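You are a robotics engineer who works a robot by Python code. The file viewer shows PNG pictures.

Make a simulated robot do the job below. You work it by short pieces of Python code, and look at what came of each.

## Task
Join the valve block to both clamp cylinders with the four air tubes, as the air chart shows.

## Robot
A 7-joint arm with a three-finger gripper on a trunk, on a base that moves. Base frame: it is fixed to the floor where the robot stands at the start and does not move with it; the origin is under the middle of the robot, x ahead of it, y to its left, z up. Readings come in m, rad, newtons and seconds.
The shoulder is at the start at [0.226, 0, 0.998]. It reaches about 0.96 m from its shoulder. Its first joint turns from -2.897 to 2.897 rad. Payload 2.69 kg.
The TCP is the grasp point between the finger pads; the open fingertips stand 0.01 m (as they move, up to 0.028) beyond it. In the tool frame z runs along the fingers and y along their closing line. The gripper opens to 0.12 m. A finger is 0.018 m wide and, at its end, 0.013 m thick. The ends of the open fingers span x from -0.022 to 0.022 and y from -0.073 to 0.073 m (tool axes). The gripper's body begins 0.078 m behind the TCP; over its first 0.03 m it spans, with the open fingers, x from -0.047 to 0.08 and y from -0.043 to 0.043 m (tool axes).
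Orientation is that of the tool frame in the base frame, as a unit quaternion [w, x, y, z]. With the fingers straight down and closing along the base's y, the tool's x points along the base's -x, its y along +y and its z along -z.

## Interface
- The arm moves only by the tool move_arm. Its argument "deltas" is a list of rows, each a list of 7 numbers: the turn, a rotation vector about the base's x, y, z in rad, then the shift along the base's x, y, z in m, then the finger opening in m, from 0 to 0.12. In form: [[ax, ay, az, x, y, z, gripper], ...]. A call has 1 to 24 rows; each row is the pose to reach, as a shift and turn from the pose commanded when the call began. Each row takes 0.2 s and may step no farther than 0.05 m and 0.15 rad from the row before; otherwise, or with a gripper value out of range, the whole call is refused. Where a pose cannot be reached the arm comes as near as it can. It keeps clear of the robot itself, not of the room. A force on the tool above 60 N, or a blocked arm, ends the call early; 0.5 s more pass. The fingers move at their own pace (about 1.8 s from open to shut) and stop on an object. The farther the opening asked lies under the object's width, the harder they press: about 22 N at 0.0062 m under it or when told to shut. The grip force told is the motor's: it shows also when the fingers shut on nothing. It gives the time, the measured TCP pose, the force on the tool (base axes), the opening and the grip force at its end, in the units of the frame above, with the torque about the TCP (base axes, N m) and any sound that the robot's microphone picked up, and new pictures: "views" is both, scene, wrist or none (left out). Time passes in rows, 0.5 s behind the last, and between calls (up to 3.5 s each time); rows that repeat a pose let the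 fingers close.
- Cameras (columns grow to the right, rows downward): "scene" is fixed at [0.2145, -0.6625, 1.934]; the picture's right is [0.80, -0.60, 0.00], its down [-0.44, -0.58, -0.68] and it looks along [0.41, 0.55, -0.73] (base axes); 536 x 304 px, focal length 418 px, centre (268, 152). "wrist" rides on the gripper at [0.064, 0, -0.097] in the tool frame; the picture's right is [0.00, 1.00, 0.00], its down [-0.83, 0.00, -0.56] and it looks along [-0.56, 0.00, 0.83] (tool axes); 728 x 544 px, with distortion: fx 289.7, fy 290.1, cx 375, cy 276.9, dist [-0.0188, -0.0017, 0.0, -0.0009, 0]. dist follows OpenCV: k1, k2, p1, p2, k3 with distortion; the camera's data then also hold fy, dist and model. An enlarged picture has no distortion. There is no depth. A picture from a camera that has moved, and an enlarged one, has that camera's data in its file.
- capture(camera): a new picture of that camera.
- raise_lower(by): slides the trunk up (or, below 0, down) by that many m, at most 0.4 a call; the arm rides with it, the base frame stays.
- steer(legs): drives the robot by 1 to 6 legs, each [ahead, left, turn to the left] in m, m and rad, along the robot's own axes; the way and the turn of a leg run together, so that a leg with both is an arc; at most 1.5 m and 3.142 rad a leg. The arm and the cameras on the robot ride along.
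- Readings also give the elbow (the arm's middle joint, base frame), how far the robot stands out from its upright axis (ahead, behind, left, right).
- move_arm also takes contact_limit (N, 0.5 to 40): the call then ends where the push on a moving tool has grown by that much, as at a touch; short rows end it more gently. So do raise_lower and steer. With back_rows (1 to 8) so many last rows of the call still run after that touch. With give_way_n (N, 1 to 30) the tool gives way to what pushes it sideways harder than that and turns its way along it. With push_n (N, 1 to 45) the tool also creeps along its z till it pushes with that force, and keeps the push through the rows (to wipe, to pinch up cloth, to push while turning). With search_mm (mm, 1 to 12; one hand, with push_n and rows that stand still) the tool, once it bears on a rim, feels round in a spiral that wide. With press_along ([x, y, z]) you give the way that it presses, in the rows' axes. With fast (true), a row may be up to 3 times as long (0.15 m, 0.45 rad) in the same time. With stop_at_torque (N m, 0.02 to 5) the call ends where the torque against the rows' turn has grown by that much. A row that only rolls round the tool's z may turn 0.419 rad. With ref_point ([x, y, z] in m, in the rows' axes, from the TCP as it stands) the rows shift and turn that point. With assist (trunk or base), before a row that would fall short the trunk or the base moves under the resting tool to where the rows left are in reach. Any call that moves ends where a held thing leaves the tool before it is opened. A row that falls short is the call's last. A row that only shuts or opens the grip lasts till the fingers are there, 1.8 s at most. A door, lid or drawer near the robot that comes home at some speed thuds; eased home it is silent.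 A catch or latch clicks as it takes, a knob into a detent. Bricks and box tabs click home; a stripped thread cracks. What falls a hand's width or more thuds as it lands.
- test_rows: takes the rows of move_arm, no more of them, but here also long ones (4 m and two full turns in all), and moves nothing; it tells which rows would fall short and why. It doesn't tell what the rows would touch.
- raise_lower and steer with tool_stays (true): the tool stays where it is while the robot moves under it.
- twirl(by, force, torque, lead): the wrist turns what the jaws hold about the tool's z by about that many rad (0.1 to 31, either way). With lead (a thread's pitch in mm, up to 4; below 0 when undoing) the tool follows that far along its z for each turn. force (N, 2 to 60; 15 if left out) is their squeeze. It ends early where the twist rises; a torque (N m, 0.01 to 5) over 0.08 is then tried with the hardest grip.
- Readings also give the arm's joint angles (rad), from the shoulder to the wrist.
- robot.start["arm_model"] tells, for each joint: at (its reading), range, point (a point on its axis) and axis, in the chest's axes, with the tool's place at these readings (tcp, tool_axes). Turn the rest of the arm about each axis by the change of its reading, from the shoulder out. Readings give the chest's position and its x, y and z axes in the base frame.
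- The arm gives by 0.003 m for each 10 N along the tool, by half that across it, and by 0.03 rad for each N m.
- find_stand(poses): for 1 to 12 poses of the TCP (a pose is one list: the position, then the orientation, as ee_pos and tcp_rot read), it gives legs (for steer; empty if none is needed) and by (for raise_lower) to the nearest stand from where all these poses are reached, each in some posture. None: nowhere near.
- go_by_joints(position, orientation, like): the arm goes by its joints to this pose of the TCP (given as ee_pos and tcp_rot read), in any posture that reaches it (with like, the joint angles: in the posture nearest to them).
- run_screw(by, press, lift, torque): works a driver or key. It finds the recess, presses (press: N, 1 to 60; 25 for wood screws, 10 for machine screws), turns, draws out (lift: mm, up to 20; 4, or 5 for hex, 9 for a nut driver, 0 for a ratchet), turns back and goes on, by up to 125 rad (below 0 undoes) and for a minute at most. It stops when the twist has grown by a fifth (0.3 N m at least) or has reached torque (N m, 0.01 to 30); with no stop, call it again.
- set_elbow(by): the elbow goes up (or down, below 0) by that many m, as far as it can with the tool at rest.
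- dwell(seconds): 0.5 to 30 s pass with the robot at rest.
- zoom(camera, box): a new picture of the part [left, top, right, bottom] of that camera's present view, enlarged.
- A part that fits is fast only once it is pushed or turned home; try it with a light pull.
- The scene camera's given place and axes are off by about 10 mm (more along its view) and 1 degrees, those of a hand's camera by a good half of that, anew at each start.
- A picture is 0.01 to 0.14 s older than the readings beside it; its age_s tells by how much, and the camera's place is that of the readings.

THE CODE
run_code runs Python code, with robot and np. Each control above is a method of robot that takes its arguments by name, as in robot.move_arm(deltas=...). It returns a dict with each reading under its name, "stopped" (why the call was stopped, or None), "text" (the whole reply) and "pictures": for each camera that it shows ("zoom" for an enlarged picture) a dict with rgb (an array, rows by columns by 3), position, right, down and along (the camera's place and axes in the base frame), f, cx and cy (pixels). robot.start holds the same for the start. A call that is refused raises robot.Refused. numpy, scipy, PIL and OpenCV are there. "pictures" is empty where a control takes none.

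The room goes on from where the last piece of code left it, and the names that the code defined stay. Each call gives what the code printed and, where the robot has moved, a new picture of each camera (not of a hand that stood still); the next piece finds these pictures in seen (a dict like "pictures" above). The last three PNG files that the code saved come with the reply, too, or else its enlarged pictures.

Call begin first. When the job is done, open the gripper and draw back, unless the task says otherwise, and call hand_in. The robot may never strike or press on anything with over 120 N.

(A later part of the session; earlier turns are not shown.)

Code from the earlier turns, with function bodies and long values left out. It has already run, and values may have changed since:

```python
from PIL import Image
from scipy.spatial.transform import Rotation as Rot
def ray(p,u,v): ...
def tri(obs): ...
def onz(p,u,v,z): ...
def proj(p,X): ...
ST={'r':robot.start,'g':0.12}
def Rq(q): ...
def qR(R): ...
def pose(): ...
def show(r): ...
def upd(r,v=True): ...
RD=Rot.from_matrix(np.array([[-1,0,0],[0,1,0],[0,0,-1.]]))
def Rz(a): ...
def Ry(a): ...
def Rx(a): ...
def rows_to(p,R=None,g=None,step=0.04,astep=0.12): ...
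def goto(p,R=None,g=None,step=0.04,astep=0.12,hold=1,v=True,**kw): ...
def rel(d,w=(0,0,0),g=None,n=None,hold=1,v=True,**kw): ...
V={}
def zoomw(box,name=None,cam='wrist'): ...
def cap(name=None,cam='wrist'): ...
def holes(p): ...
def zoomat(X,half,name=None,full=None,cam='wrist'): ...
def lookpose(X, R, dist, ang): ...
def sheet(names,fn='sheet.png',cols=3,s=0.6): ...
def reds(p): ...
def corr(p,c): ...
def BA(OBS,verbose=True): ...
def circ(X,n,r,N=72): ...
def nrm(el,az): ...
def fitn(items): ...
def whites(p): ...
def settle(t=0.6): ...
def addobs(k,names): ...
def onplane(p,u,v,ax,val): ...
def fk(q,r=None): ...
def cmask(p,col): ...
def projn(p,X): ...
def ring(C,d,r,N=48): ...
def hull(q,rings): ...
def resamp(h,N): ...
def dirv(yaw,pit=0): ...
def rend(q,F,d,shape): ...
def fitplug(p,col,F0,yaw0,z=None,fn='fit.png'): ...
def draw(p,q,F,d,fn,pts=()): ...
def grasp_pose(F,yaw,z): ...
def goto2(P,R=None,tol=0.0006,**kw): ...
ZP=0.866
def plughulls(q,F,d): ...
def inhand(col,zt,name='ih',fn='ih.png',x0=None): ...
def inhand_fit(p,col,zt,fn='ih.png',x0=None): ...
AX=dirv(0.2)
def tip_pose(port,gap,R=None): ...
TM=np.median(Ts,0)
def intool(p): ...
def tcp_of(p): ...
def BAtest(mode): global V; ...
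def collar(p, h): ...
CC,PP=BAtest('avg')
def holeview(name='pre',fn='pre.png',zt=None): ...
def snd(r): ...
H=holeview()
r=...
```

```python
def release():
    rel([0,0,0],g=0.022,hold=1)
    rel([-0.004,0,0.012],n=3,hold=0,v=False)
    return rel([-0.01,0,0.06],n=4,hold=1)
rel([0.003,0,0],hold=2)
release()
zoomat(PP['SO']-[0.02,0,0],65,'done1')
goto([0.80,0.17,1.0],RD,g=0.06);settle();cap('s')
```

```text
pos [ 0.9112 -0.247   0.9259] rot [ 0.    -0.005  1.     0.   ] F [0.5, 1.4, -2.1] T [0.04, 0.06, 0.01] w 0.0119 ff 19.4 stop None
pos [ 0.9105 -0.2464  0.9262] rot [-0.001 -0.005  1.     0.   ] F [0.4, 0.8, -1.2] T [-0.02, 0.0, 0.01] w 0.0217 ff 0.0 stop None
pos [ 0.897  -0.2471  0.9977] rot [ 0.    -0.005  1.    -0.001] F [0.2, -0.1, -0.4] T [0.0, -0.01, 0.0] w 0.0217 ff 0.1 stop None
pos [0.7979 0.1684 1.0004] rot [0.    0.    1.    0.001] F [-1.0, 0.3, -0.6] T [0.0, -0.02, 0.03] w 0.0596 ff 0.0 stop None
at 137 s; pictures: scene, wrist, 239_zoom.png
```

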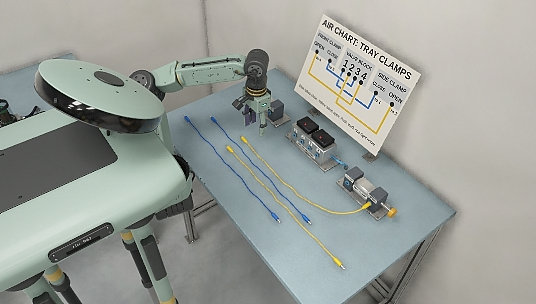

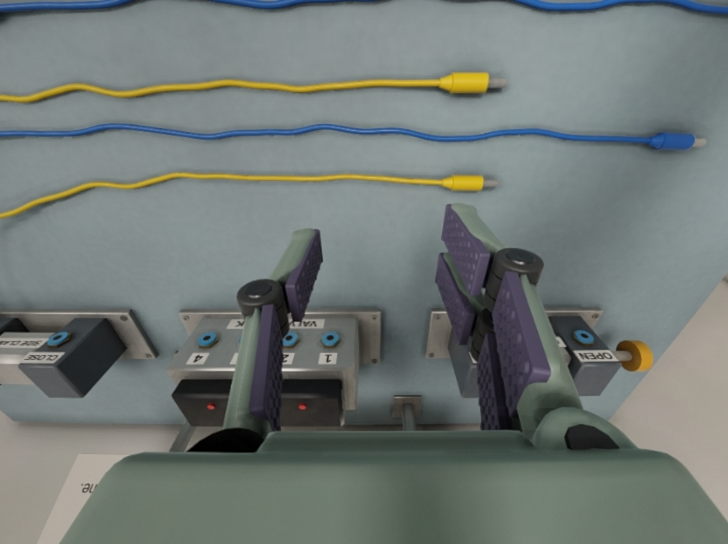

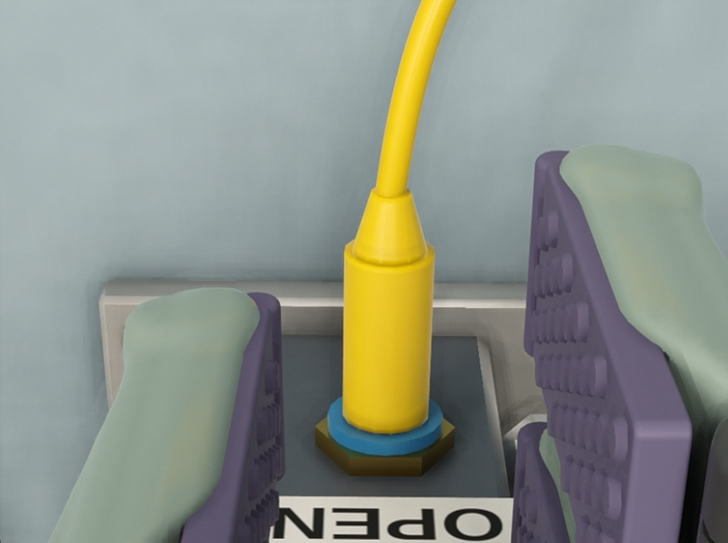

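```python
EST={'p':pose()[0],'R':pose()[1]}
def mv(rows,v=True,**kw):
    r=upd(robot.move_arm(deltas=rows,**kw),v);pm,Rm=pose()
    if r['stopped']:
        EST['p'],EST['R']=pm,Rm
    else:
        p=EST['p']+np.array(rows[-1][3:6]);R=Rot.from_rotvec(rows[-1][:3])*EST['R']
        k=0.3 if np.linalg.norm(r['contact_force'])<2.5 else 0.0
        if np.linalg.norm(pm-p)>0.006 and k>0:k=0.8
        EST['p']=p+k*(pm-p);EST['R']=Rot.from_rotvec(k*(Rm*R.inv()).as_rotvec())*R
    if snd(r):print(snd(r))
    return r
def rel(d,w=(0,0,0),g=None,n=None,hold=1,v=True,step=0.03,astep=0.12,**kw):
    if g is not None: ST['g']=g
    d=np.array(d,float);w=np.array(w,float)
    if n is None:n=max(1,int(np.ceil(np.linalg.norm(d)/step)),int(np.ceil(np.linalg.norm(w)/astep)))
    if n+hold>24:
        r=rel(d/2,w/2,None,(n+1)//2,0,False,**kw)
        return r if r['stopped'] else rel(d/2,w/2,None,(n+1)//2,hold,v,**kw)
    rows=[list(w*i/n)+list(d*i/n)+[ST['g']] for i in range(1,n+1)]
    return mv(rows+[rows[-1]]*hold,v,**kw)
def goto(P,R=None,**kw):
    w=(0,0,0) if R is None else (R*EST['R'].inv()).as_rotvec()
    r=rel(np.array(P)-EST['p'],w,**kw)
    if r['stopped'] and 'contact_limit' not in kw: raise RuntimeError(r['stopped'])
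    return r
def withest(p):
    t=dict(p);T=TM.reshape(4,3);t['position']=EST['p']+EST['R'].apply(T[0]);t['right'],t['down'],t['along']=EST['R'].apply(T[1:]);return t
GX=0.0245
def locate(col,F,yaw,fn='fit.png'):
    settle(0.5);p=zoomat(F,70,'h');return fitplug(withest(p),col,F,yaw,fn=fn)
def hover(col,F,yaw):
    P,R=grasp_pose(F,yaw,0.925)
    goto([P[0],P[1],max(EST['p'][2],0.96)],R,g=0.03,v=False);goto(P,R,hold=2)
    F,yaw=locate(col,F,yaw);print('plug',F,yaw);return F,yaw
def grab(col,F,yaw):
    P,R=grasp_pose(F,yaw,0.8995);goto(P,R,g=0.024,hold=2,step=0.01,v=False)
    F,yaw=locate(col,F,yaw);print('plug',F,yaw)
    P,R=grasp_pose(F,yaw,0.8905);r=goto(P,R,g=0.018,hold=2,step=0.003)
    for i in range(8):
        if r['contact_force'][2]>3.5:break
        r=rel([0,0,-0.001],hold=3)
    r=rel([0,0,0],g=0.0,hold=2)
    r=rel([0,0,0.014],n=4,hold=2);settle(1.0);show(ST['r'])
    assert ST['r']['width']>0.010,'lost'
    Ft,dt=inhand(col,0.0208,'g1');print('in hand',Ft,dt);return Ft,dt
W=corr(V['a0'],CC);F=onz(W,400,194,ZP);print(F)
goto([0.76,-0.10,1.0],RD);settle();cap('s')
F,yaw=hover('b',[0.757,-0.165,ZP],-90)
```

```text
[ 0.7567 -0.1679  0.866 ]
pos [ 0.7633 -0.0976  0.9992] rot [ 0.    -0.001  1.     0.002] F [0.1, 0.2, 0.2] T [0.02, 0.0, -0.03] w 0.0596 ff 0.0 stop None
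pos [ 0.758  -0.1414  0.9258] rot [-0.002  0.709  0.705 -0.001] F [-0.2, -0.5, 0.0] T [-0.02, -0.02, 0.0] w 0.0298 ff 0.2 stop None
plug [ 0.7565 -0.1693  0.866 ] -90.50748494270759
at 145 s; pictures: scene, wrist, fit.png
```

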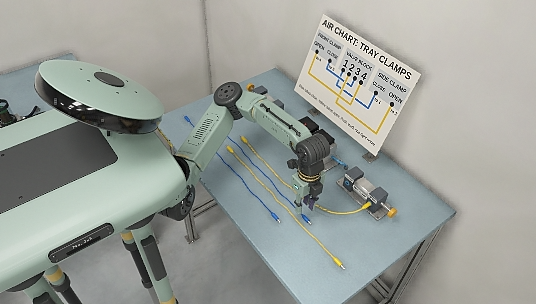

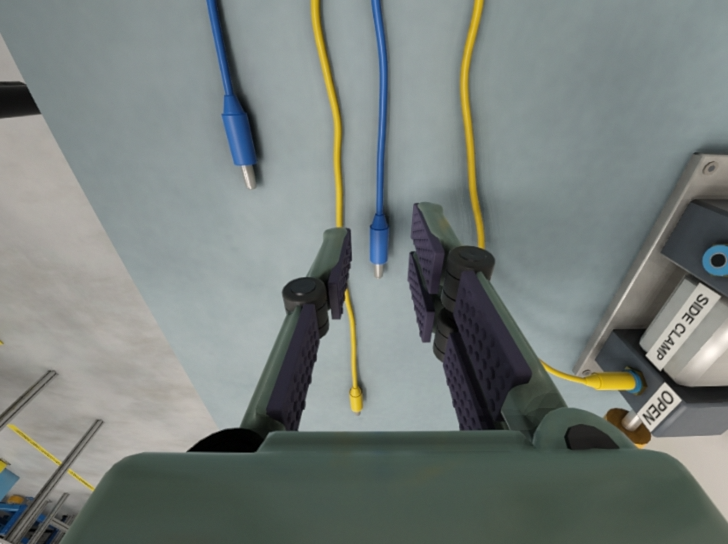

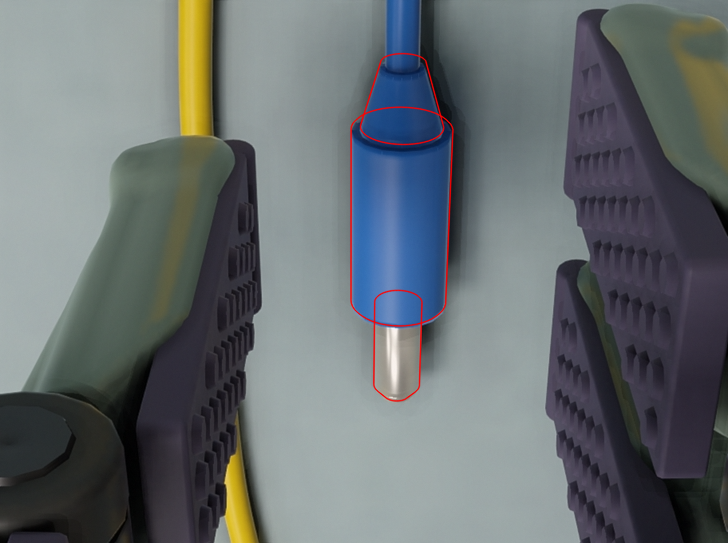

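```python
q=corr(withest(V['h']),CC)
for uv in [(196,60),(197,130),(235,470),(242,520)]:print(onz(q,*uv,0.862)-F)
def grab(col,F,yaw,g=0.018,side=0.0):
    P,R=grasp_pose(F,yaw,0.9025);goto(P,R,g=0.022,hold=2,step=0.01,v=False)
    F,yaw=locate(col,F,yaw);print('plug',F,yaw)
    P,R=grasp_pose(F,yaw,0.8905);P=P+side*R.apply([0,1,0])
    rel([0,0,0],g=g,hold=0,v=False)
    r=goto(P,R,hold=2,step=0.003)
    for i in range(8):
        if r['contact_force'][2]>3.5:break
        r=rel([0,0,-0.001],hold=3)
    if r['ee_pos'][2]>0.8895: print('too high');return None,None
    r=rel([0,0,0],g=0.0,hold=2)
    r=rel([0,0,0.014],n=4,hold=2);settle(1.0);show(ST['r'])
    assert ST['r']['width']>0.010,'lost'
    Ft,dt=inhand(col,0.0208,'g1');print('in hand',Ft,dt);return Ft,dt
Ft,dt=grab('b',F,yaw,g=0.016,side=0.001)
```

```text
[-0.024   0.0306 -0.004 ]
[-0.0245  0.0218 -0.004 ]
[-0.0225 -0.0297 -0.004 ]
[-0.022  -0.0386 -0.004 ]
plug [ 0.7567 -0.1705  0.866 ] -90.56161309271641
pos [ 0.758  -0.1445  0.889 ] rot [0.002 0.71  0.704 0.   ] F [1.1, -0.4, -0.1] T [-0.01, 0.02, -0.01] w 0.0158 ff 0.0 stop None
pos [ 0.7587 -0.1453  0.8891] rot [0.002 0.71  0.704 0.   ] F [0.0, -0.4, 0.4] T [-0.04, -0.01, -0.02] w 0.0158 ff 0.2 stop None
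pos [ 0.7581 -0.1444  0.8883] rot [0.002 0.71  0.704 0.   ] F [-1.0, -0.1, 0.6] T [-0.01, -0.02, -0.01] w 0.0158 ff 0.0 stop None
pos [ 0.7581 -0.1444  0.8882] rot [0.002 0.71  0.704 0.   ] F [-0.2, 0.5, 2.9] T [0.02, 0.03, 0.03] w 0.0158 ff 0.1 stop None
pos [ 0.7581 -0.1444  0.8882] rot [0.002 0.71  0.704 0.   ] F [-0.7, 0.7, 4.7] T [0.02, 0.04, 0.02] w 0.0158 ff 0.0 stop None
pos [ 0.758  -0.1444  0.8878] rot [0.001 0.71  0.704 0.   ] F [-0.1, -0.1, 2.3] T [-0.02, 0.03, 0.01] w 0.0119 ff 22.3 stop None
pos [ 0.7591 -0.1453  0.8998] rot [0.001 0.71  0.704 0.   ] F [0.0, 0.6, -1.1] T [0.02, -0.01, 0.0] w 0.0119 ff 21.1 stop None
pos [ 0.759  -0.1452  0.8996] rot [0.001 0.71  0.704 0.   ] F [-0.2, 0.3, 0.4] T [-0.02, 0.02, -0.02] w 0.0119 ff 22.1 stop None
in hand [-0.0241 -0.0005  0.0208] [-0.9999 -0.0127 -0.    ]
at 156 s; pictures: scene, wrist, fit.png, ih.png
```

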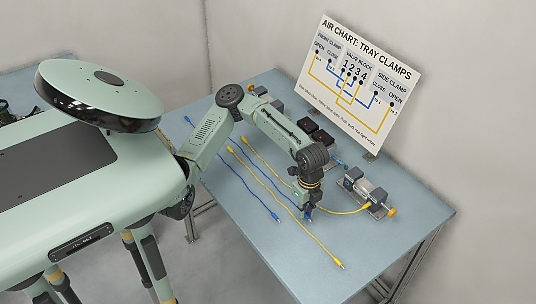

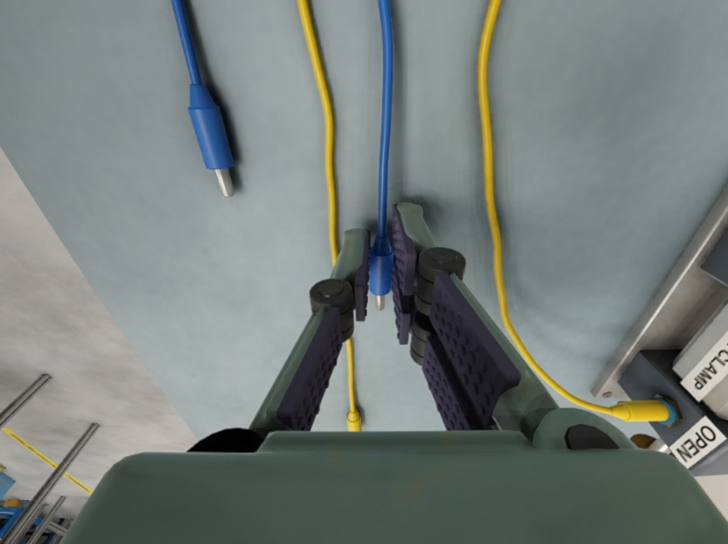

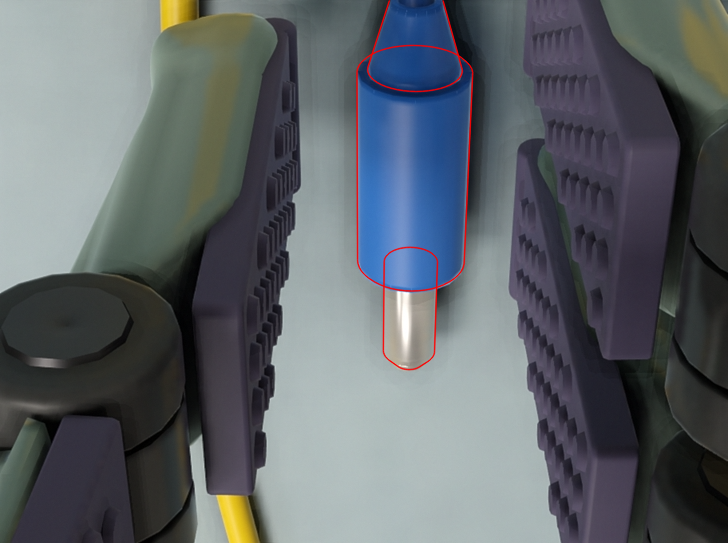

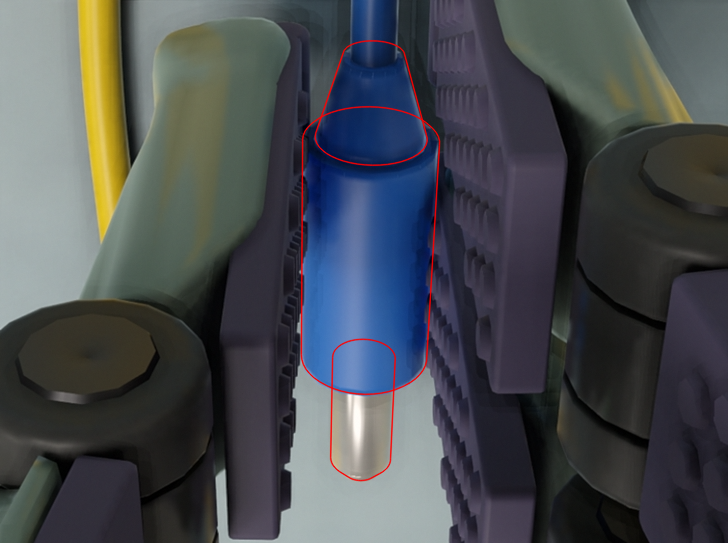

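```python
ZINS=0.9262
def front(port,gap):
    R=Rz(0.3)*RD;P=PP[port]-gap*AX-R.apply(Ft+0.014*dt);P[2]=ZINS+(PP[port][2]-PP['SO'][2])*0.5;return P,R
def align(col,port,gap=0.012):
    global Ft,dt
    P,R=front(port,gap);goto(P,R,hold=2,step=0.01);settle(0.5)
    F2,d2=inhand(col,0.0208,'ih');print('in hand now',F2,d2,'shift',F2-Ft);Ft,dt=F2,d2
    H=holeview();T=Ft+0.014*dt;e=H-T;print('hole-tip',e,'est z',EST['p'][2]-P[2])
    dz=0.5*(-(e[2]+0.001))+0.5*(P[2]-EST['p'][2])
    rel([max(0,-e[0]-0.0075),e[1],np.clip(dz,-0.0015,0.0015)],n=3,hold=2);settle(0.5)
    H=holeview();e=H-T;print('hole-tip',e,'est z',EST['p'][2]-P[2]);return e
goto([0.765,-0.14,0.94],step=0.015)
P,R=front('SC',0.035)
goto(P+[0,0,0.012],R,step=0.015,astep=0.1)
e=align('b','SC')
```

```text
pos [ 0.7651 -0.1399  0.9394] rot [0.001 0.71  0.704 0.   ] F [-0.1, 0.8, 0.6] T [-0.02, 0.01, 0.0] w 0.0119 ff 21.7 stop None
pos [ 0.8643 -0.147   0.9377] rot [ 0.002 -0.002  1.     0.001] F [-0.2, 0.3, -0.9] T [0.02, 0.02, -0.03] w 0.0119 ff 22.3 stop None
pos [ 0.8868 -0.1476  0.9251] rot [ 0.002 -0.001  1.     0.001] F [0.7, 0.6, -0.8] T [-0.02, -0.01, 0.0] w 0.0119 ff 22.2 stop None
in hand now [-0.024  -0.0009  0.0208] [-0.9996 -0.029  -0.    ] shift [ 0.0001 -0.0004  0.    ]
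hole-tip [-0.0103  0.001  -0.0008] est z -0.00033630350851754365
pos [ 0.8896 -0.1456  0.9255] rot [ 0.002 -0.001  1.     0.001] F [1.4, -0.3, -0.6] T [-0.01, 0.04, 0.02] w 0.0119 ff 21.7 stop None
hole-tip [-0.0106  0.      0.0026] est z -0.0004094608652668308
at 164 s; pictures: scene, wrist, ih.png, pre.png
```

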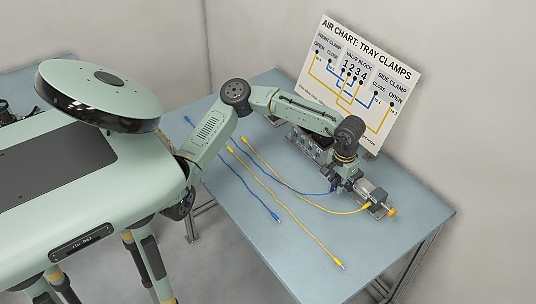

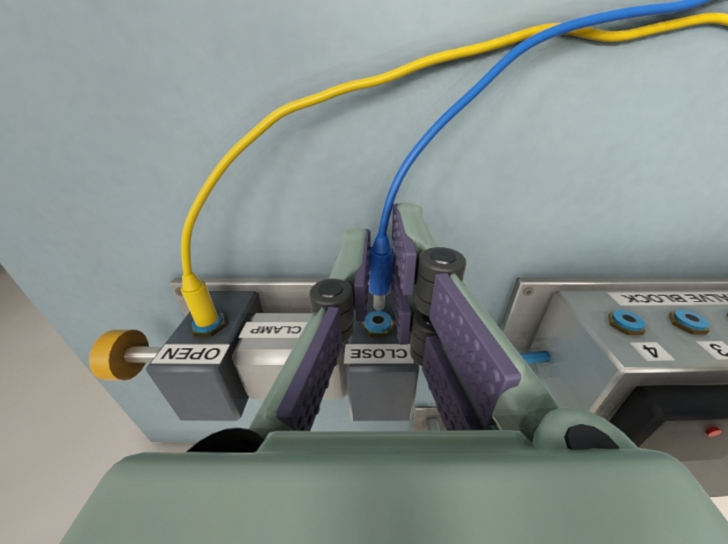

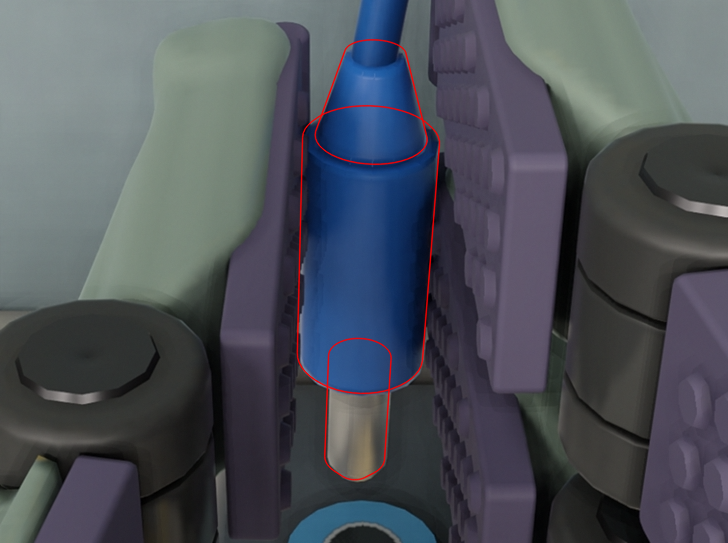

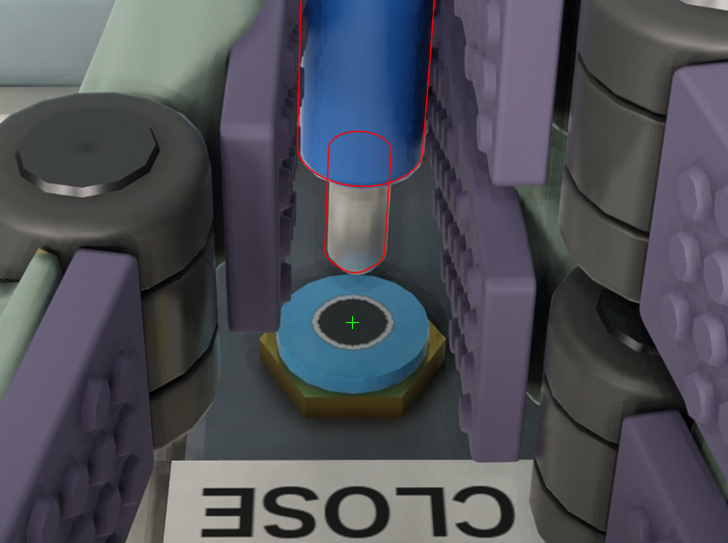

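```python
def enter():
    r=rel([0.016,0,0],n=16,hold=0,contact_limit=5)
    p=zoomw([315,262,445,359],'ent');Image.fromarray(p['rgb']).save('ent.png');return r
def home():
    snap=False
    for i in range(16):
        r=rel([0.0015,0,0],hold=2,v=False);print(round(r['ee_pos'][0],4),r['contact_force'],r['width'])
        snap|=any('snap' in s for s in snd(r))
        if r['stopped'] or r['contact_force'][0]<(-15 if snap else -22):break
    p=zoomw([315,262,445,359],'in0');Image.fromarray(p['rgb']).save('in0.png')
    if not snap: print('NO SNAP');return False
    rel([-0.0045,0,0],n=3,hold=1,v=False)
    for i in range(8):
        r=rel([-0.0012,0,0],hold=2,v=False);print('pull',round(r['ee_pos'][0],4),r['contact_force'])
        if r['contact_force'][0]>4.5:break
    ok=r['contact_force'][0]>4.5
    rel([0.0024,0,0],hold=2);return ok
enter()
```

```text
pos [ 0.9042 -0.1469  0.9263] rot [ 0.001 -0.001  1.     0.001] F [0.8, -0.9, -0.3] T [-0.03, -0.04, -0.04] w 0.0119 ff 22.3 stop stopped in row 16: the force on the tool changed by as much as was asked; the commanded pose now lies on the row's line, as far along as the tool got
at 168 s; pictures: scene, wrist, ent.png
```

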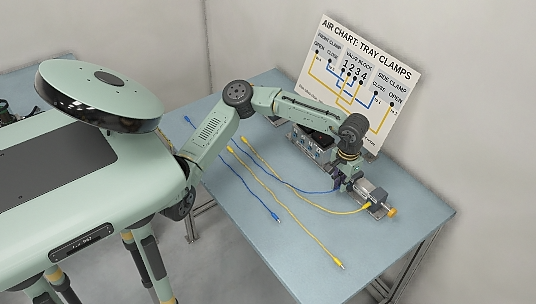

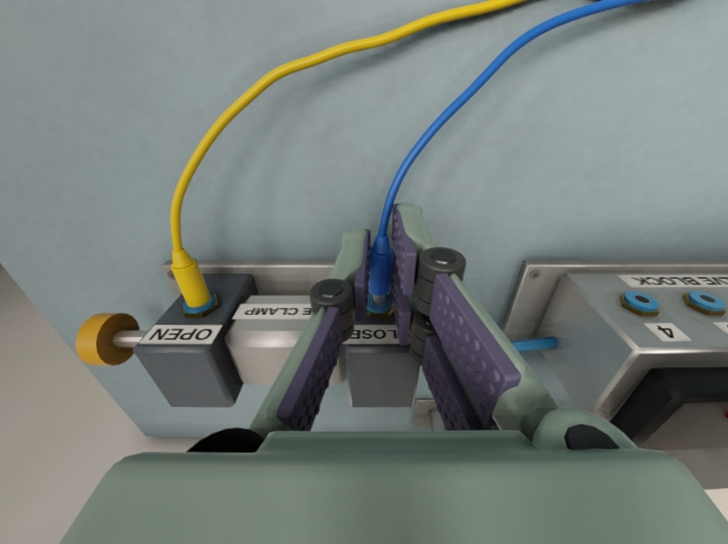

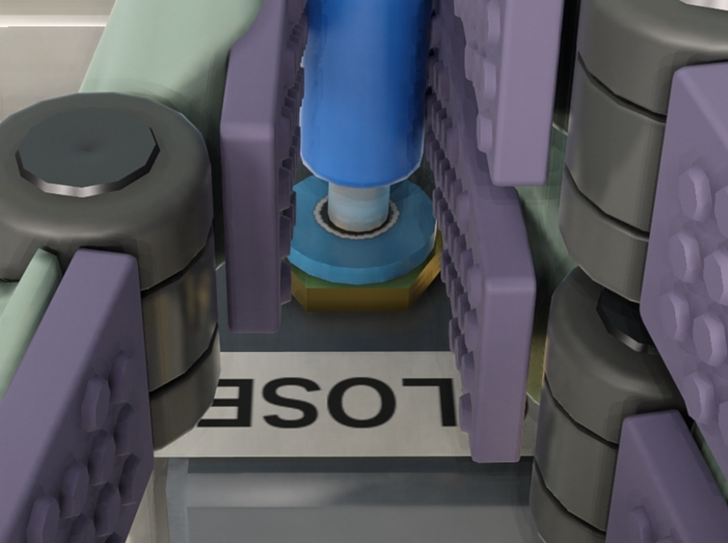

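```python
ok=home();print(ok)
if ok:
    release();p=zoomat(PP['SC']-[0.02,0,0],65,'done2');Image.fromarray(p['rgb']).save('done.png')
    goto([0.80,0.17,1.0],RD,g=0.06);settle();cap('s')
```

```text
0.9042 [-0.1, -0.5, -0.5] 0.0119
0.9045 [-3.6, 0.6, 2.3] 0.0119
0.9059 [-4.7, -0.6, 0.1] 0.0119
0.9055 [-6.0, 0.5, 0.2] 0.0119
0.9073 [-7.5, 1.9, 0.7] 0.0119
0.9077 [-10.4, 0.9, -0.3] 0.0119
0.9081 [-12.5, 2.2, 0.2] 0.0119
['heard: snap']
0.911 [-10.4, 1.2, 0.4] 0.0119
0.912 [-10.0, 1.3, 2.3] 0.0119
0.9122 [-12.8, 2.2, -0.3] 0.0119
0.9124 [-16.5, 1.2, 1.8] 0.0119
pull 0.9121 [-4.2, -1.0, 1.6]
pull 0.912 [-1.7, -1.6, 2.1]
pull 0.912 [-1.2, -0.3, 0.0]
pull 0.9119 [6.0, -2.2, -0.1]
pos [ 0.912  -0.1458  0.9261] rot [0. 0. 1. 0.] F [-0.5, -1.3, 1.1] T [-0.03, 0.02, -0.05] w 0.0119 ff 21.7 stop None
True
pos [ 0.9121 -0.1457  0.926 ] rot [0. 0. 1. 0.] F [-0.8, -0.2, 0.1] T [-0.04, 0.01, -0.02] w 0.0215 ff 0.0 stop None
pos [ 0.8974 -0.1458  0.999 ] rot [0. 0. 1. 0.] F [0.8, -1.2, 0.3] T [-0.02, 0.0, 0.03] w 0.0215 ff 0.0 stop None
pos [0.7996 0.1687 1.0035] rot [ 0.001  0.     1.    -0.001] F [-0.6, -0.2, 0.1] T [0.01, 0.0, 0.0] w 0.0598 ff 0.0 stop None
at 187 s; pictures: scene, wrist, in0.png, done.png
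```

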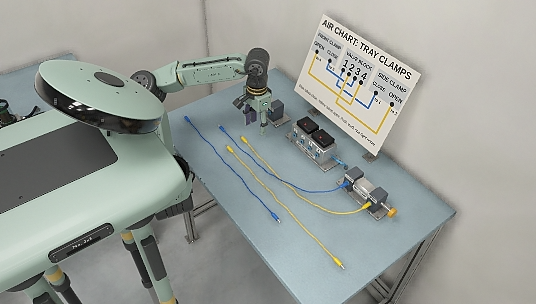

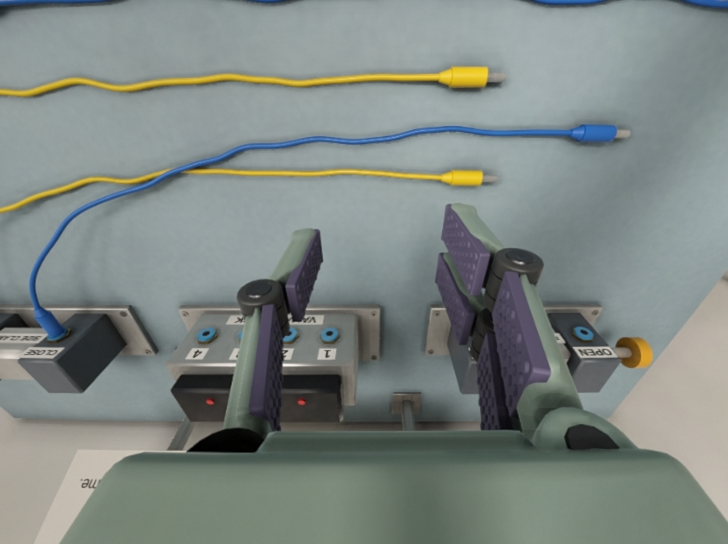

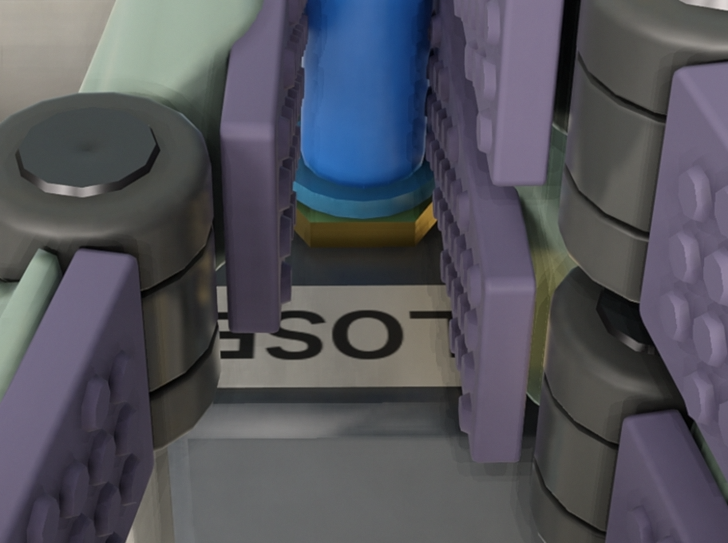

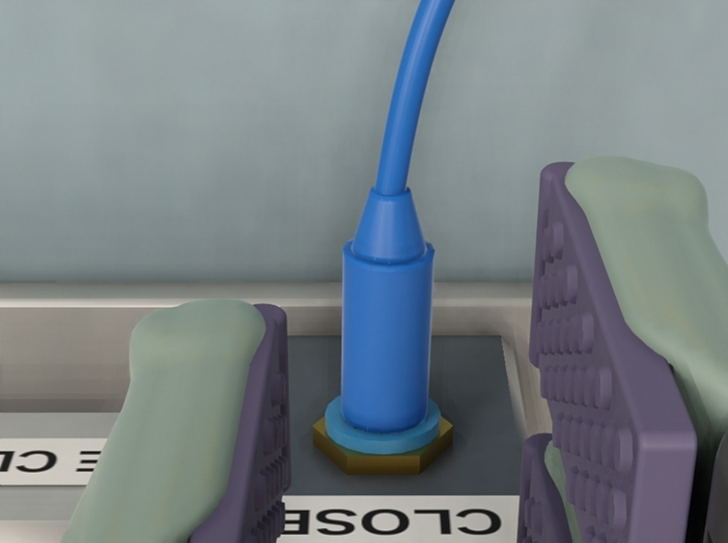

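```python
W=corr(V['s'],CC);F=onz(W,482,178,ZP);print(F)
F,yaw=hover('y',F,91);print(ST['r']['joint angles'])
Ft,dt=grab('y',F,yaw)
```

```text
[0.7972 0.2546 0.866 ]
pos [0.7967 0.2305 0.9243] rot [ 0.002  0.714 -0.7    0.002] F [-0.3, 0.3, 0.2] T [0.03, -0.02, -0.01] w 0.0296 ff 0.0 stop None
plug [0.7981 0.2536 0.866 ] 89.32441302570639
[-1.497, 1.838, 1.292, 2.025, -1.941, -1.691, -2.178]
plug [0.7972 0.2547 0.866 ] 89.27526379120275
pos [0.7973 0.2305 0.8902] rot [ 0.001 -0.7    0.714  0.001] F [0.6, 0.1, -0.6] T [-0.01, 0.0, 0.0] w 0.0174 ff 0.1 stop None
pos [0.7954 0.2312 0.8905] rot [ 0.    -0.7    0.714  0.002] F [0.0, -0.6, -0.1] T [0.01, 0.0, 0.0] w 0.0174 ff 0.1 stop None
pos [0.7971 0.2306 0.8883] rot [ 0.    -0.701  0.713  0.002] F [-0.2, -0.3, -0.7] T [0.01, 0.01, -0.02] w 0.0174 ff 0.1 stop None
pos [0.7971 0.2307 0.8878] rot [ 0.001 -0.701  0.713  0.001] F [0.7, 0.4, 1.6] T [-0.01, -0.01, 0.0] w 0.0174 ff 0.0 stop None
pos [0.797  0.2307 0.8878] rot [ 0.001 -0.701  0.713  0.001] F [-0.7, 0.5, 5.0] T [-0.04, 0.01, -0.01] w 0.0174 ff 0.0 stop None
pos [0.7971 0.2297 0.888 ] rot [ 0.    -0.7    0.714  0.   ] F [0.1, 0.9, 2.6] T [0.02, 0.0, -0.01] w 0.0119 ff 19.3 stop None
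pos [0.7961 0.2312 0.8991] rot [ 0.    -0.7    0.714  0.   ] F [-0.2, 0.1, -0.2] T [-0.02, -0.02, -0.01] w 0.0119 ff 19.3 stop None
pos [0.796  0.2311 0.8992] rot [ 0.    -0.7    0.714  0.   ] F [-0.4, 0.3, -0.8] T [-0.01, 0.02, 0.01] w 0.0119 ff 19.5 stop None
in hand [-0.0227 -0.0007  0.0208] [-0.9996 -0.0275 -0.    ]
at 203 s; pictures: scene, wrist, fit.png, ih.png
```

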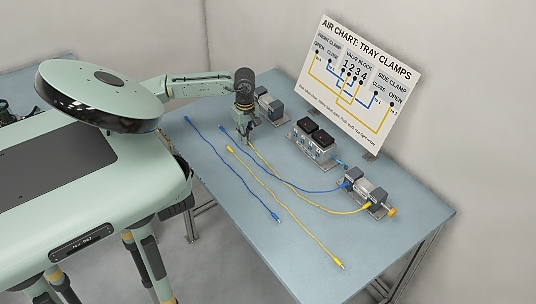

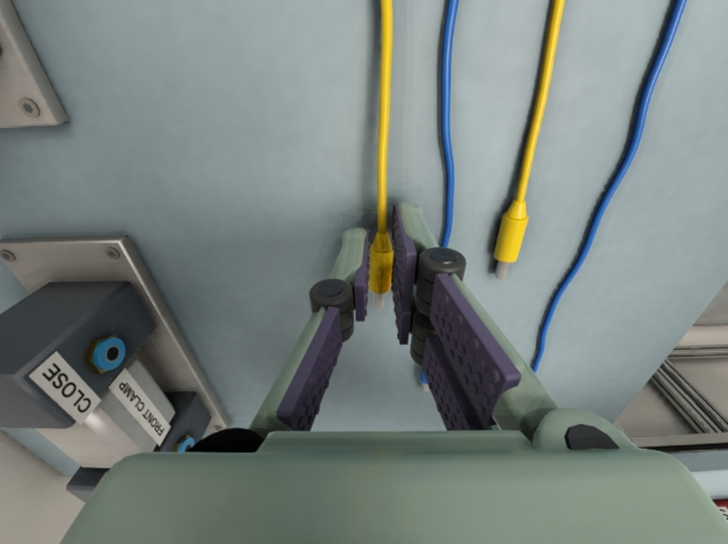

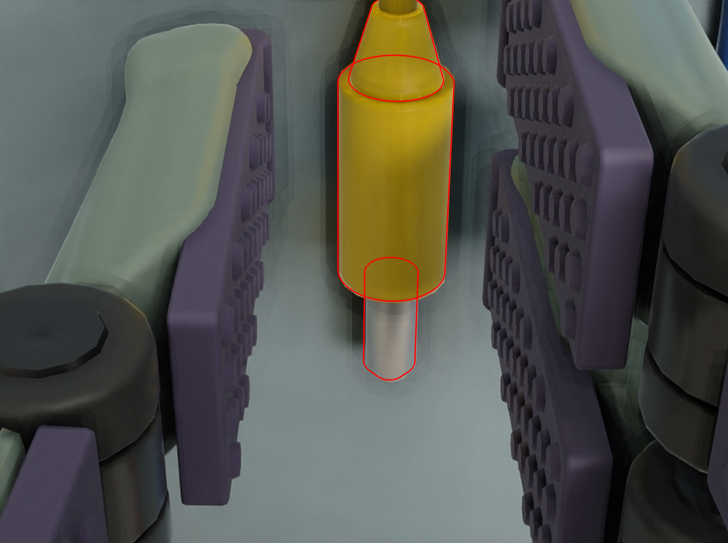

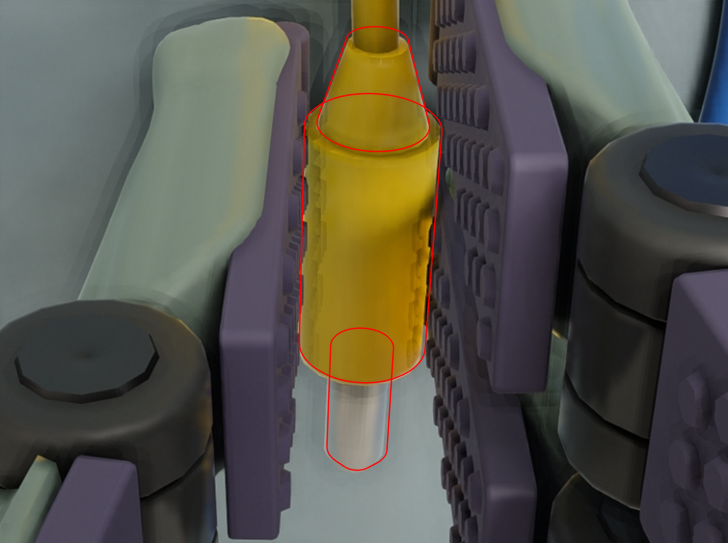

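```python
def collar_ok(p,h):
    l,r_=collar(p,h);return abs((h['u']-l)-(r_-h['u']))<1.2
def align(col,port,gap=0.014):
    global Ft,dt
    P,R=front(port,gap);goto(P,R,hold=2,step=0.01);settle(0.5)
    F2,d2=inhand(col,0.0208,'ih');print('in hand now',F2,d2,'shift',F2-Ft);Ft,dt=F2,d2
    H=holeview();T=Ft+0.014*dt;e=H-T;print('hole-tip',e,'est z',EST['p'][2]-P[2])
    h=min(holes(V['pre']),key=lambda h:abs(h['u']-364));ok=collar_ok(V['pre'],h);print('collar sym',ok)
    dz=(0.5*(-(e[2]+0.001))+0.5*(P[2]-EST['p'][2])) if ok else P[2]-EST['p'][2]
    rel([gap-0.009,e[1],np.clip(dz,-0.0015,0.0015)],n=3,hold=2);settle(0.5)
    H=holeview();e=H-T;print('hole-tip',e,'est z',EST['p'][2]-P[2]);return e
goto([0.80,0.22,0.935],step=0.015)
goto([0.83,0.17,0.945],Rz(10)*RD,step=0.015,astep=0.1)
P,R=front('2',0.035)
goto(P+[0,0,0.012],R,step=0.012,astep=0.1)
e=align('y','2')
```

```text
pos [0.8004 0.219  0.936 ] rot [ 0.001 -0.7    0.714  0.001] F [0.1, -0.5, 0.2] T [0.0, 0.0, 0.02] w 0.0119 ff 19.8 stop None
pos [0.828  0.1695 0.9445] rot [ 0.    -0.089  0.996 -0.001] F [0.5, -0.2, 0.7] T [0.02, -0.04, 0.02] w 0.0119 ff 19.0 stop None
pos [0.8641 0.0843 0.9385] rot [ 0.    -0.004  1.     0.001] F [-0.2, -0.1, 0.0] T [-0.01, 0.03, 0.01] w 0.0119 ff 19.7 stop None
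pos [0.8865 0.0838 0.9263] rot [-0.001 -0.004  1.     0.001] F [1.2, -0.7, 0.2] T [0.02, -0.05, -0.02] w 0.0119 ff 19.7 stop None
in hand now [-0.0228 -0.0009  0.0208] [-0.9995 -0.033  -0.    ] shift [-0.0001 -0.0002  0.    ]
hole-tip [-0.0118 -0.0006 -0.0007] est z -4.357367298091219e-06
collar sym True
pos [0.8934 0.0847 0.9271] rot [-0.001 -0.004  1.     0.   ] F [-0.4, 1.4, -0.7] T [0.02, 0.0, -0.03] w 0.0119 ff 19.5 stop None
hole-tip [-0.0169  0.0002  0.0117] est z 0.00012611065189460646
at 212 s; pictures: scene, wrist, ih.png, pre.png
```

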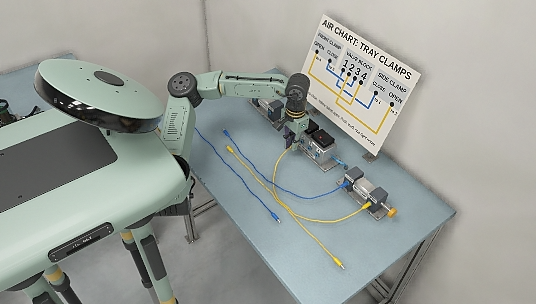

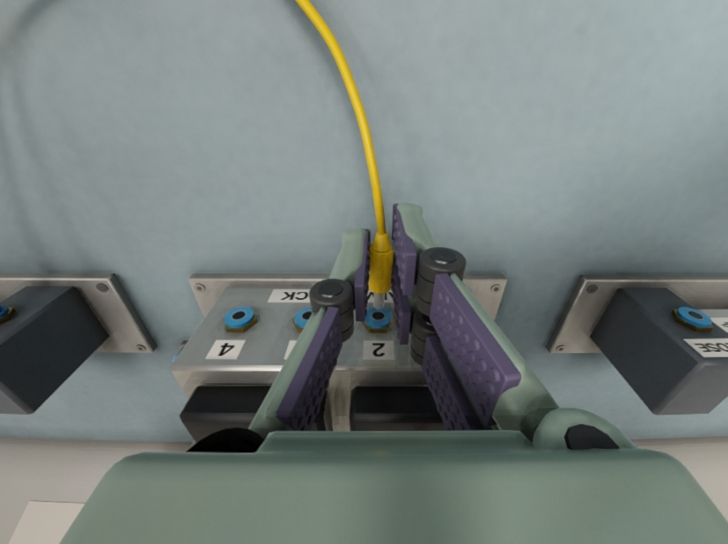

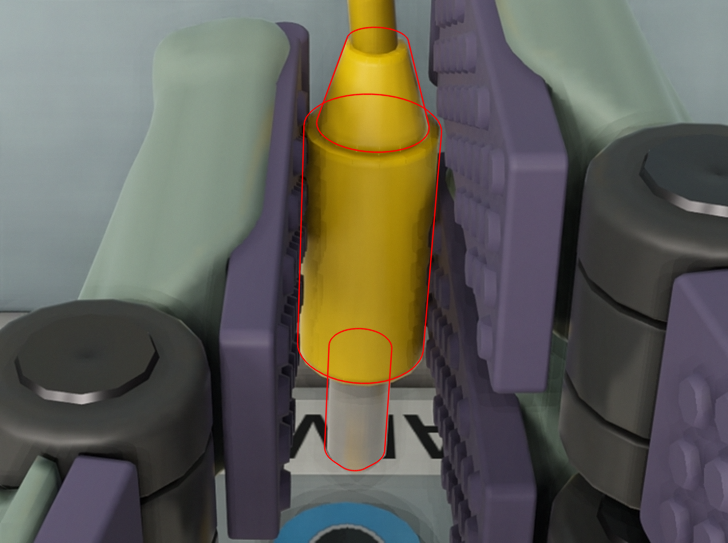

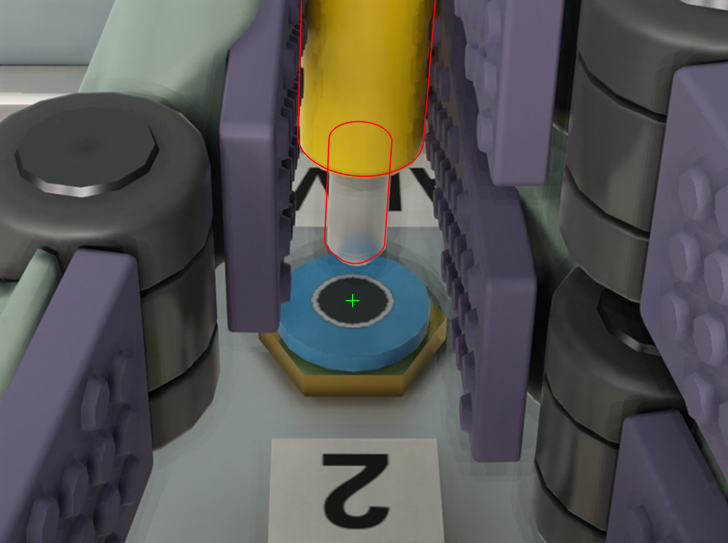

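```python
def finish(port):
    x0=EST['p'][0];r=enter()
    depth=r['ee_pos'][0]-Ft[0]+0.014-PP[port][0];print('depth',depth,'went',r['ee_pos'][0]-x0)
    if depth<0.003: print('on the rim?');return False
    ok=home();print('held',ok)
    if ok:
        release();p=zoomat(PP[port]-[0.02,0,0],65,'done'+port);Image.fromarray(p['rgb']).save('done.png')
    return ok
if finish('2'):
    goto([0.76,0.2,1.03],RD,g=0.08);settle();cap('s')
```

```text
pos [0.903  0.0847 0.926 ] rot [-0.001 -0.004  1.     0.001] F [-1.4, 0.2, 0.0] T [-0.02, 0.01, 0.0] w 0.0119 ff 19.6 stop stopped in row 15: the force on the tool changed by as much as was asked; the commanded pose now lies on the row's line, as far along as the tool got
depth 0.0036642546460898817 went 0.011472102212409352
0.9033 [-3.0, -0.5, 1.0] 0.0119
0.9064 [-4.6, -0.9, 1.7] 0.0119
0.9067 [-8.0, 0.2, 2.2] 0.0119
0.9077 [-8.6, -0.8, 2.0] 0.0119
0.9086 [-11.6, -0.8, 2.0] 0.0119
0.9091 [-13.6, 0.4, 2.3] 0.0119
['heard: snap']
0.9114 [-9.4, 0.5, 1.8] 0.0119
0.9114 [-11.7, 1.1, 2.5] 0.0119
0.9115 [-13.6, -1.1, 1.7] 0.0119
0.9116 [-17.1, -1.0, 0.6] 0.0119
pull 0.9113 [-0.8, -0.6, -0.7]
pull 0.9112 [1.4, -0.8, -0.7]
pull 0.9112 [4.6, -0.6, -0.4]
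pos [0.9113 0.0834 0.9258] rot [ 0.    -0.004  1.     0.001] F [-2.2, 1.3, 1.0] T [-0.01, 0.0, 0.05] w 0.0119 ff 19.1 stop None
held True
pos [0.9151 0.084  0.9263] rot [ 0.    -0.004  1.     0.001] F [0.4, -0.1, 0.6] T [-0.01, -0.01, -0.02] w 0.0216 ff 0.1 stop None
pos [0.8996 0.0826 0.9989] rot [ 0.    -0.004  1.     0.001] F [0.2, -0.2, -0.6] T [0.0, 0.0, 0.04] w 0.0216 ff 0.1 stop None
pos [0.7588 0.2005 1.0284] rot [ 0.001  0.     1.    -0.002] F [-0.2, 0.4, -0.4] T [0.01, 0.03, -0.01] w 0.0796 ff 0.0 stop None
at 232 s; pictures: scene, wrist, ent.png, in0.png, done.png
```

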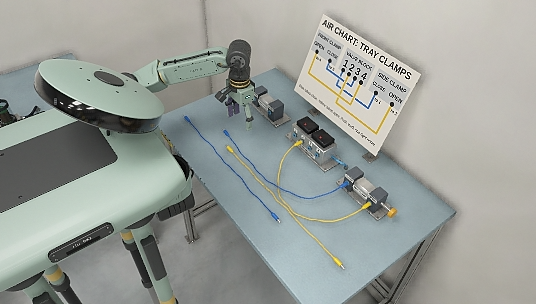

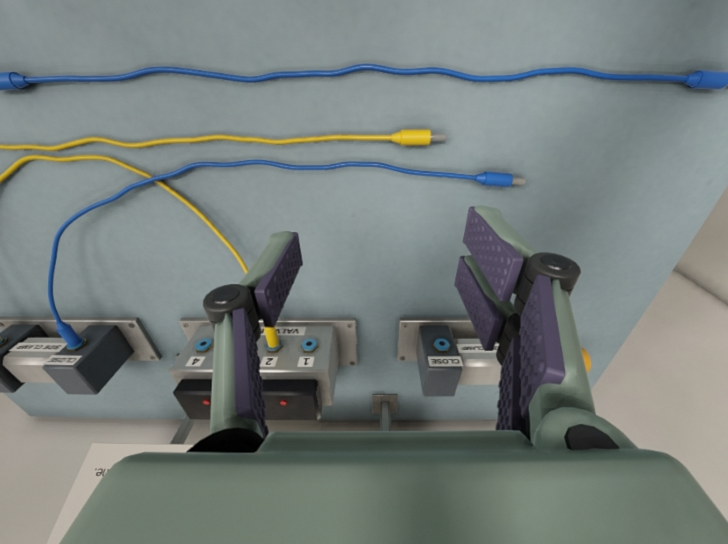

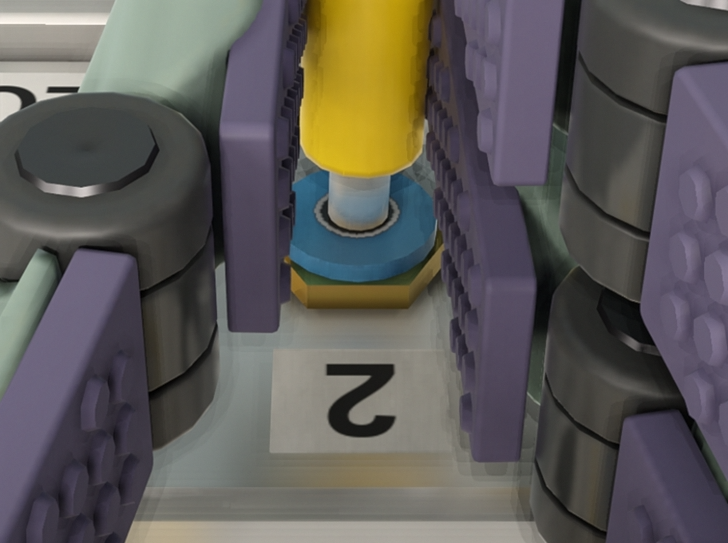

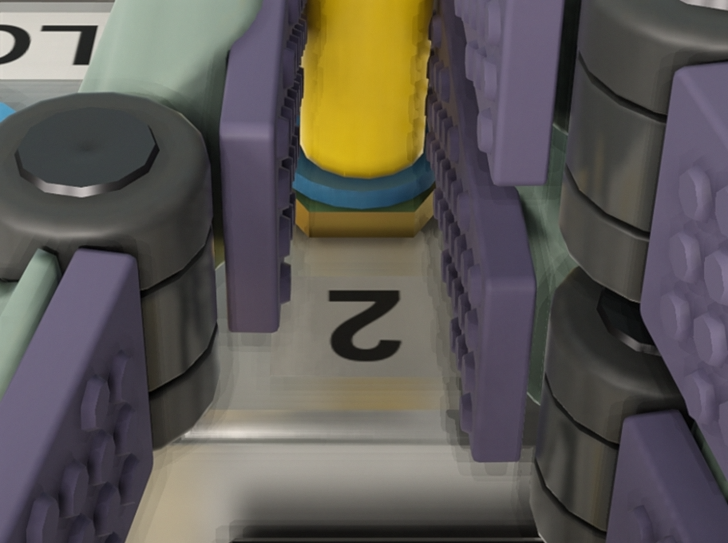

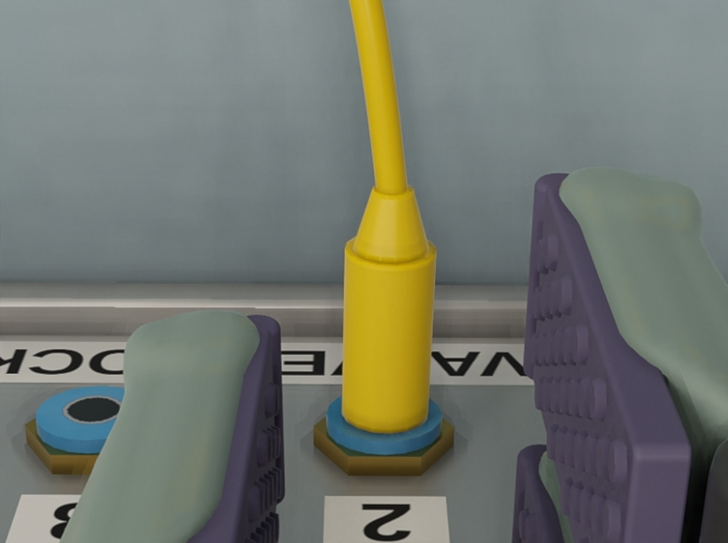

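```python
def guess(p,front,rear):
    W=corr(p,CC);F=onz(W,*front,ZP);B=onz(W,*rear,ZP);d=F-B;y=np.degrees(np.arctan2(d[1],d[0]));print(F,y);return F,y
F,yaw=guess(V['s'],(511,180.5),(476,178))
F,yaw=hover('b',F,yaw);print(ST['r']['joint angles'])
GX=0.025
Ft,dt=grab('b',F,yaw)
```

```text
[0.7634 0.3209 0.866 ] 86.61488077845787
pos [0.7612 0.2963 0.9265] rot [-0.001 -0.684  0.73  -0.002] F [-0.1, -0.5, 0.5] T [0.02, -0.03, 0.01] w 0.03 ff 0.0 stop None
plug [0.764 0.321 0.866] 86.14337288048901
[-1.663, 1.808, 1.272, 2.019, -1.92, -1.724, -1.923]
plug [0.7639 0.3218 0.866 ] 85.8942311883648
pos [0.7613 0.2965 0.8915] rot [-0.001 -0.681  0.733  0.002] F [-0.7, 0.4, -0.8] T [-0.02, -0.01, -0.01] w 0.0182 ff 0.2 stop None
pos [0.7613 0.2964 0.8916] rot [-0.001 -0.681  0.733  0.002] F [0.4, 0.3, -0.5] T [0.02, 0.0, -0.03] w 0.0182 ff 0.0 stop None
pos [0.7629 0.2979 0.8879] rot [-0.001 -0.681  0.733  0.002] F [0.5, 0.0, 0.1] T [-0.01, 0.0, 0.0] w 0.0182 ff 0.1 stop None
pos [0.7629 0.298  0.8878] rot [ 0.    -0.681  0.733  0.001] F [0.6, 1.2, 1.7] T [-0.03, -0.02, -0.03] w 0.0182 ff 0.2 stop None
pos [0.7633 0.2978 0.8877] rot [ 0.    -0.682  0.732  0.002] F [-1.2, 2.0, 2.5] T [0.04, -0.03, 0.03] w 0.0176 ff 0.0 stop None
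pos [0.7632 0.2975 0.8877] rot [ 0.001 -0.682  0.732  0.002] F [-0.7, 3.6, 4.9] T [0.04, -0.04, 0.02] w 0.0176 ff 0.1 stop None
pos [0.7619 0.296  0.8873] rot [ 0.001 -0.682  0.732  0.002] F [-0.9, 1.8, 5.0] T [0.02, 0.06, 0.0] w 0.0117 ff 21.9 stop None
pos [0.7618 0.2954 0.9005] rot [ 0.001 -0.681  0.732  0.003] F [0.0, -0.1, -0.2] T [-0.02, 0.02, 0.02] w 0.0117 ff 22.1 stop None
pos [0.7617 0.2954 0.9005] rot [ 0.001 -0.681  0.732  0.003] F [-0.4, -0.2, -0.7] T [-0.01, 0.0, 0.0] w 0.012 ff 21.8 stop None
in hand [-0.0229 -0.0005  0.0208] [-1.     -0.0078 -0.    ]
at 249 s; pictures: scene, wrist, fit.png, ih.png
```

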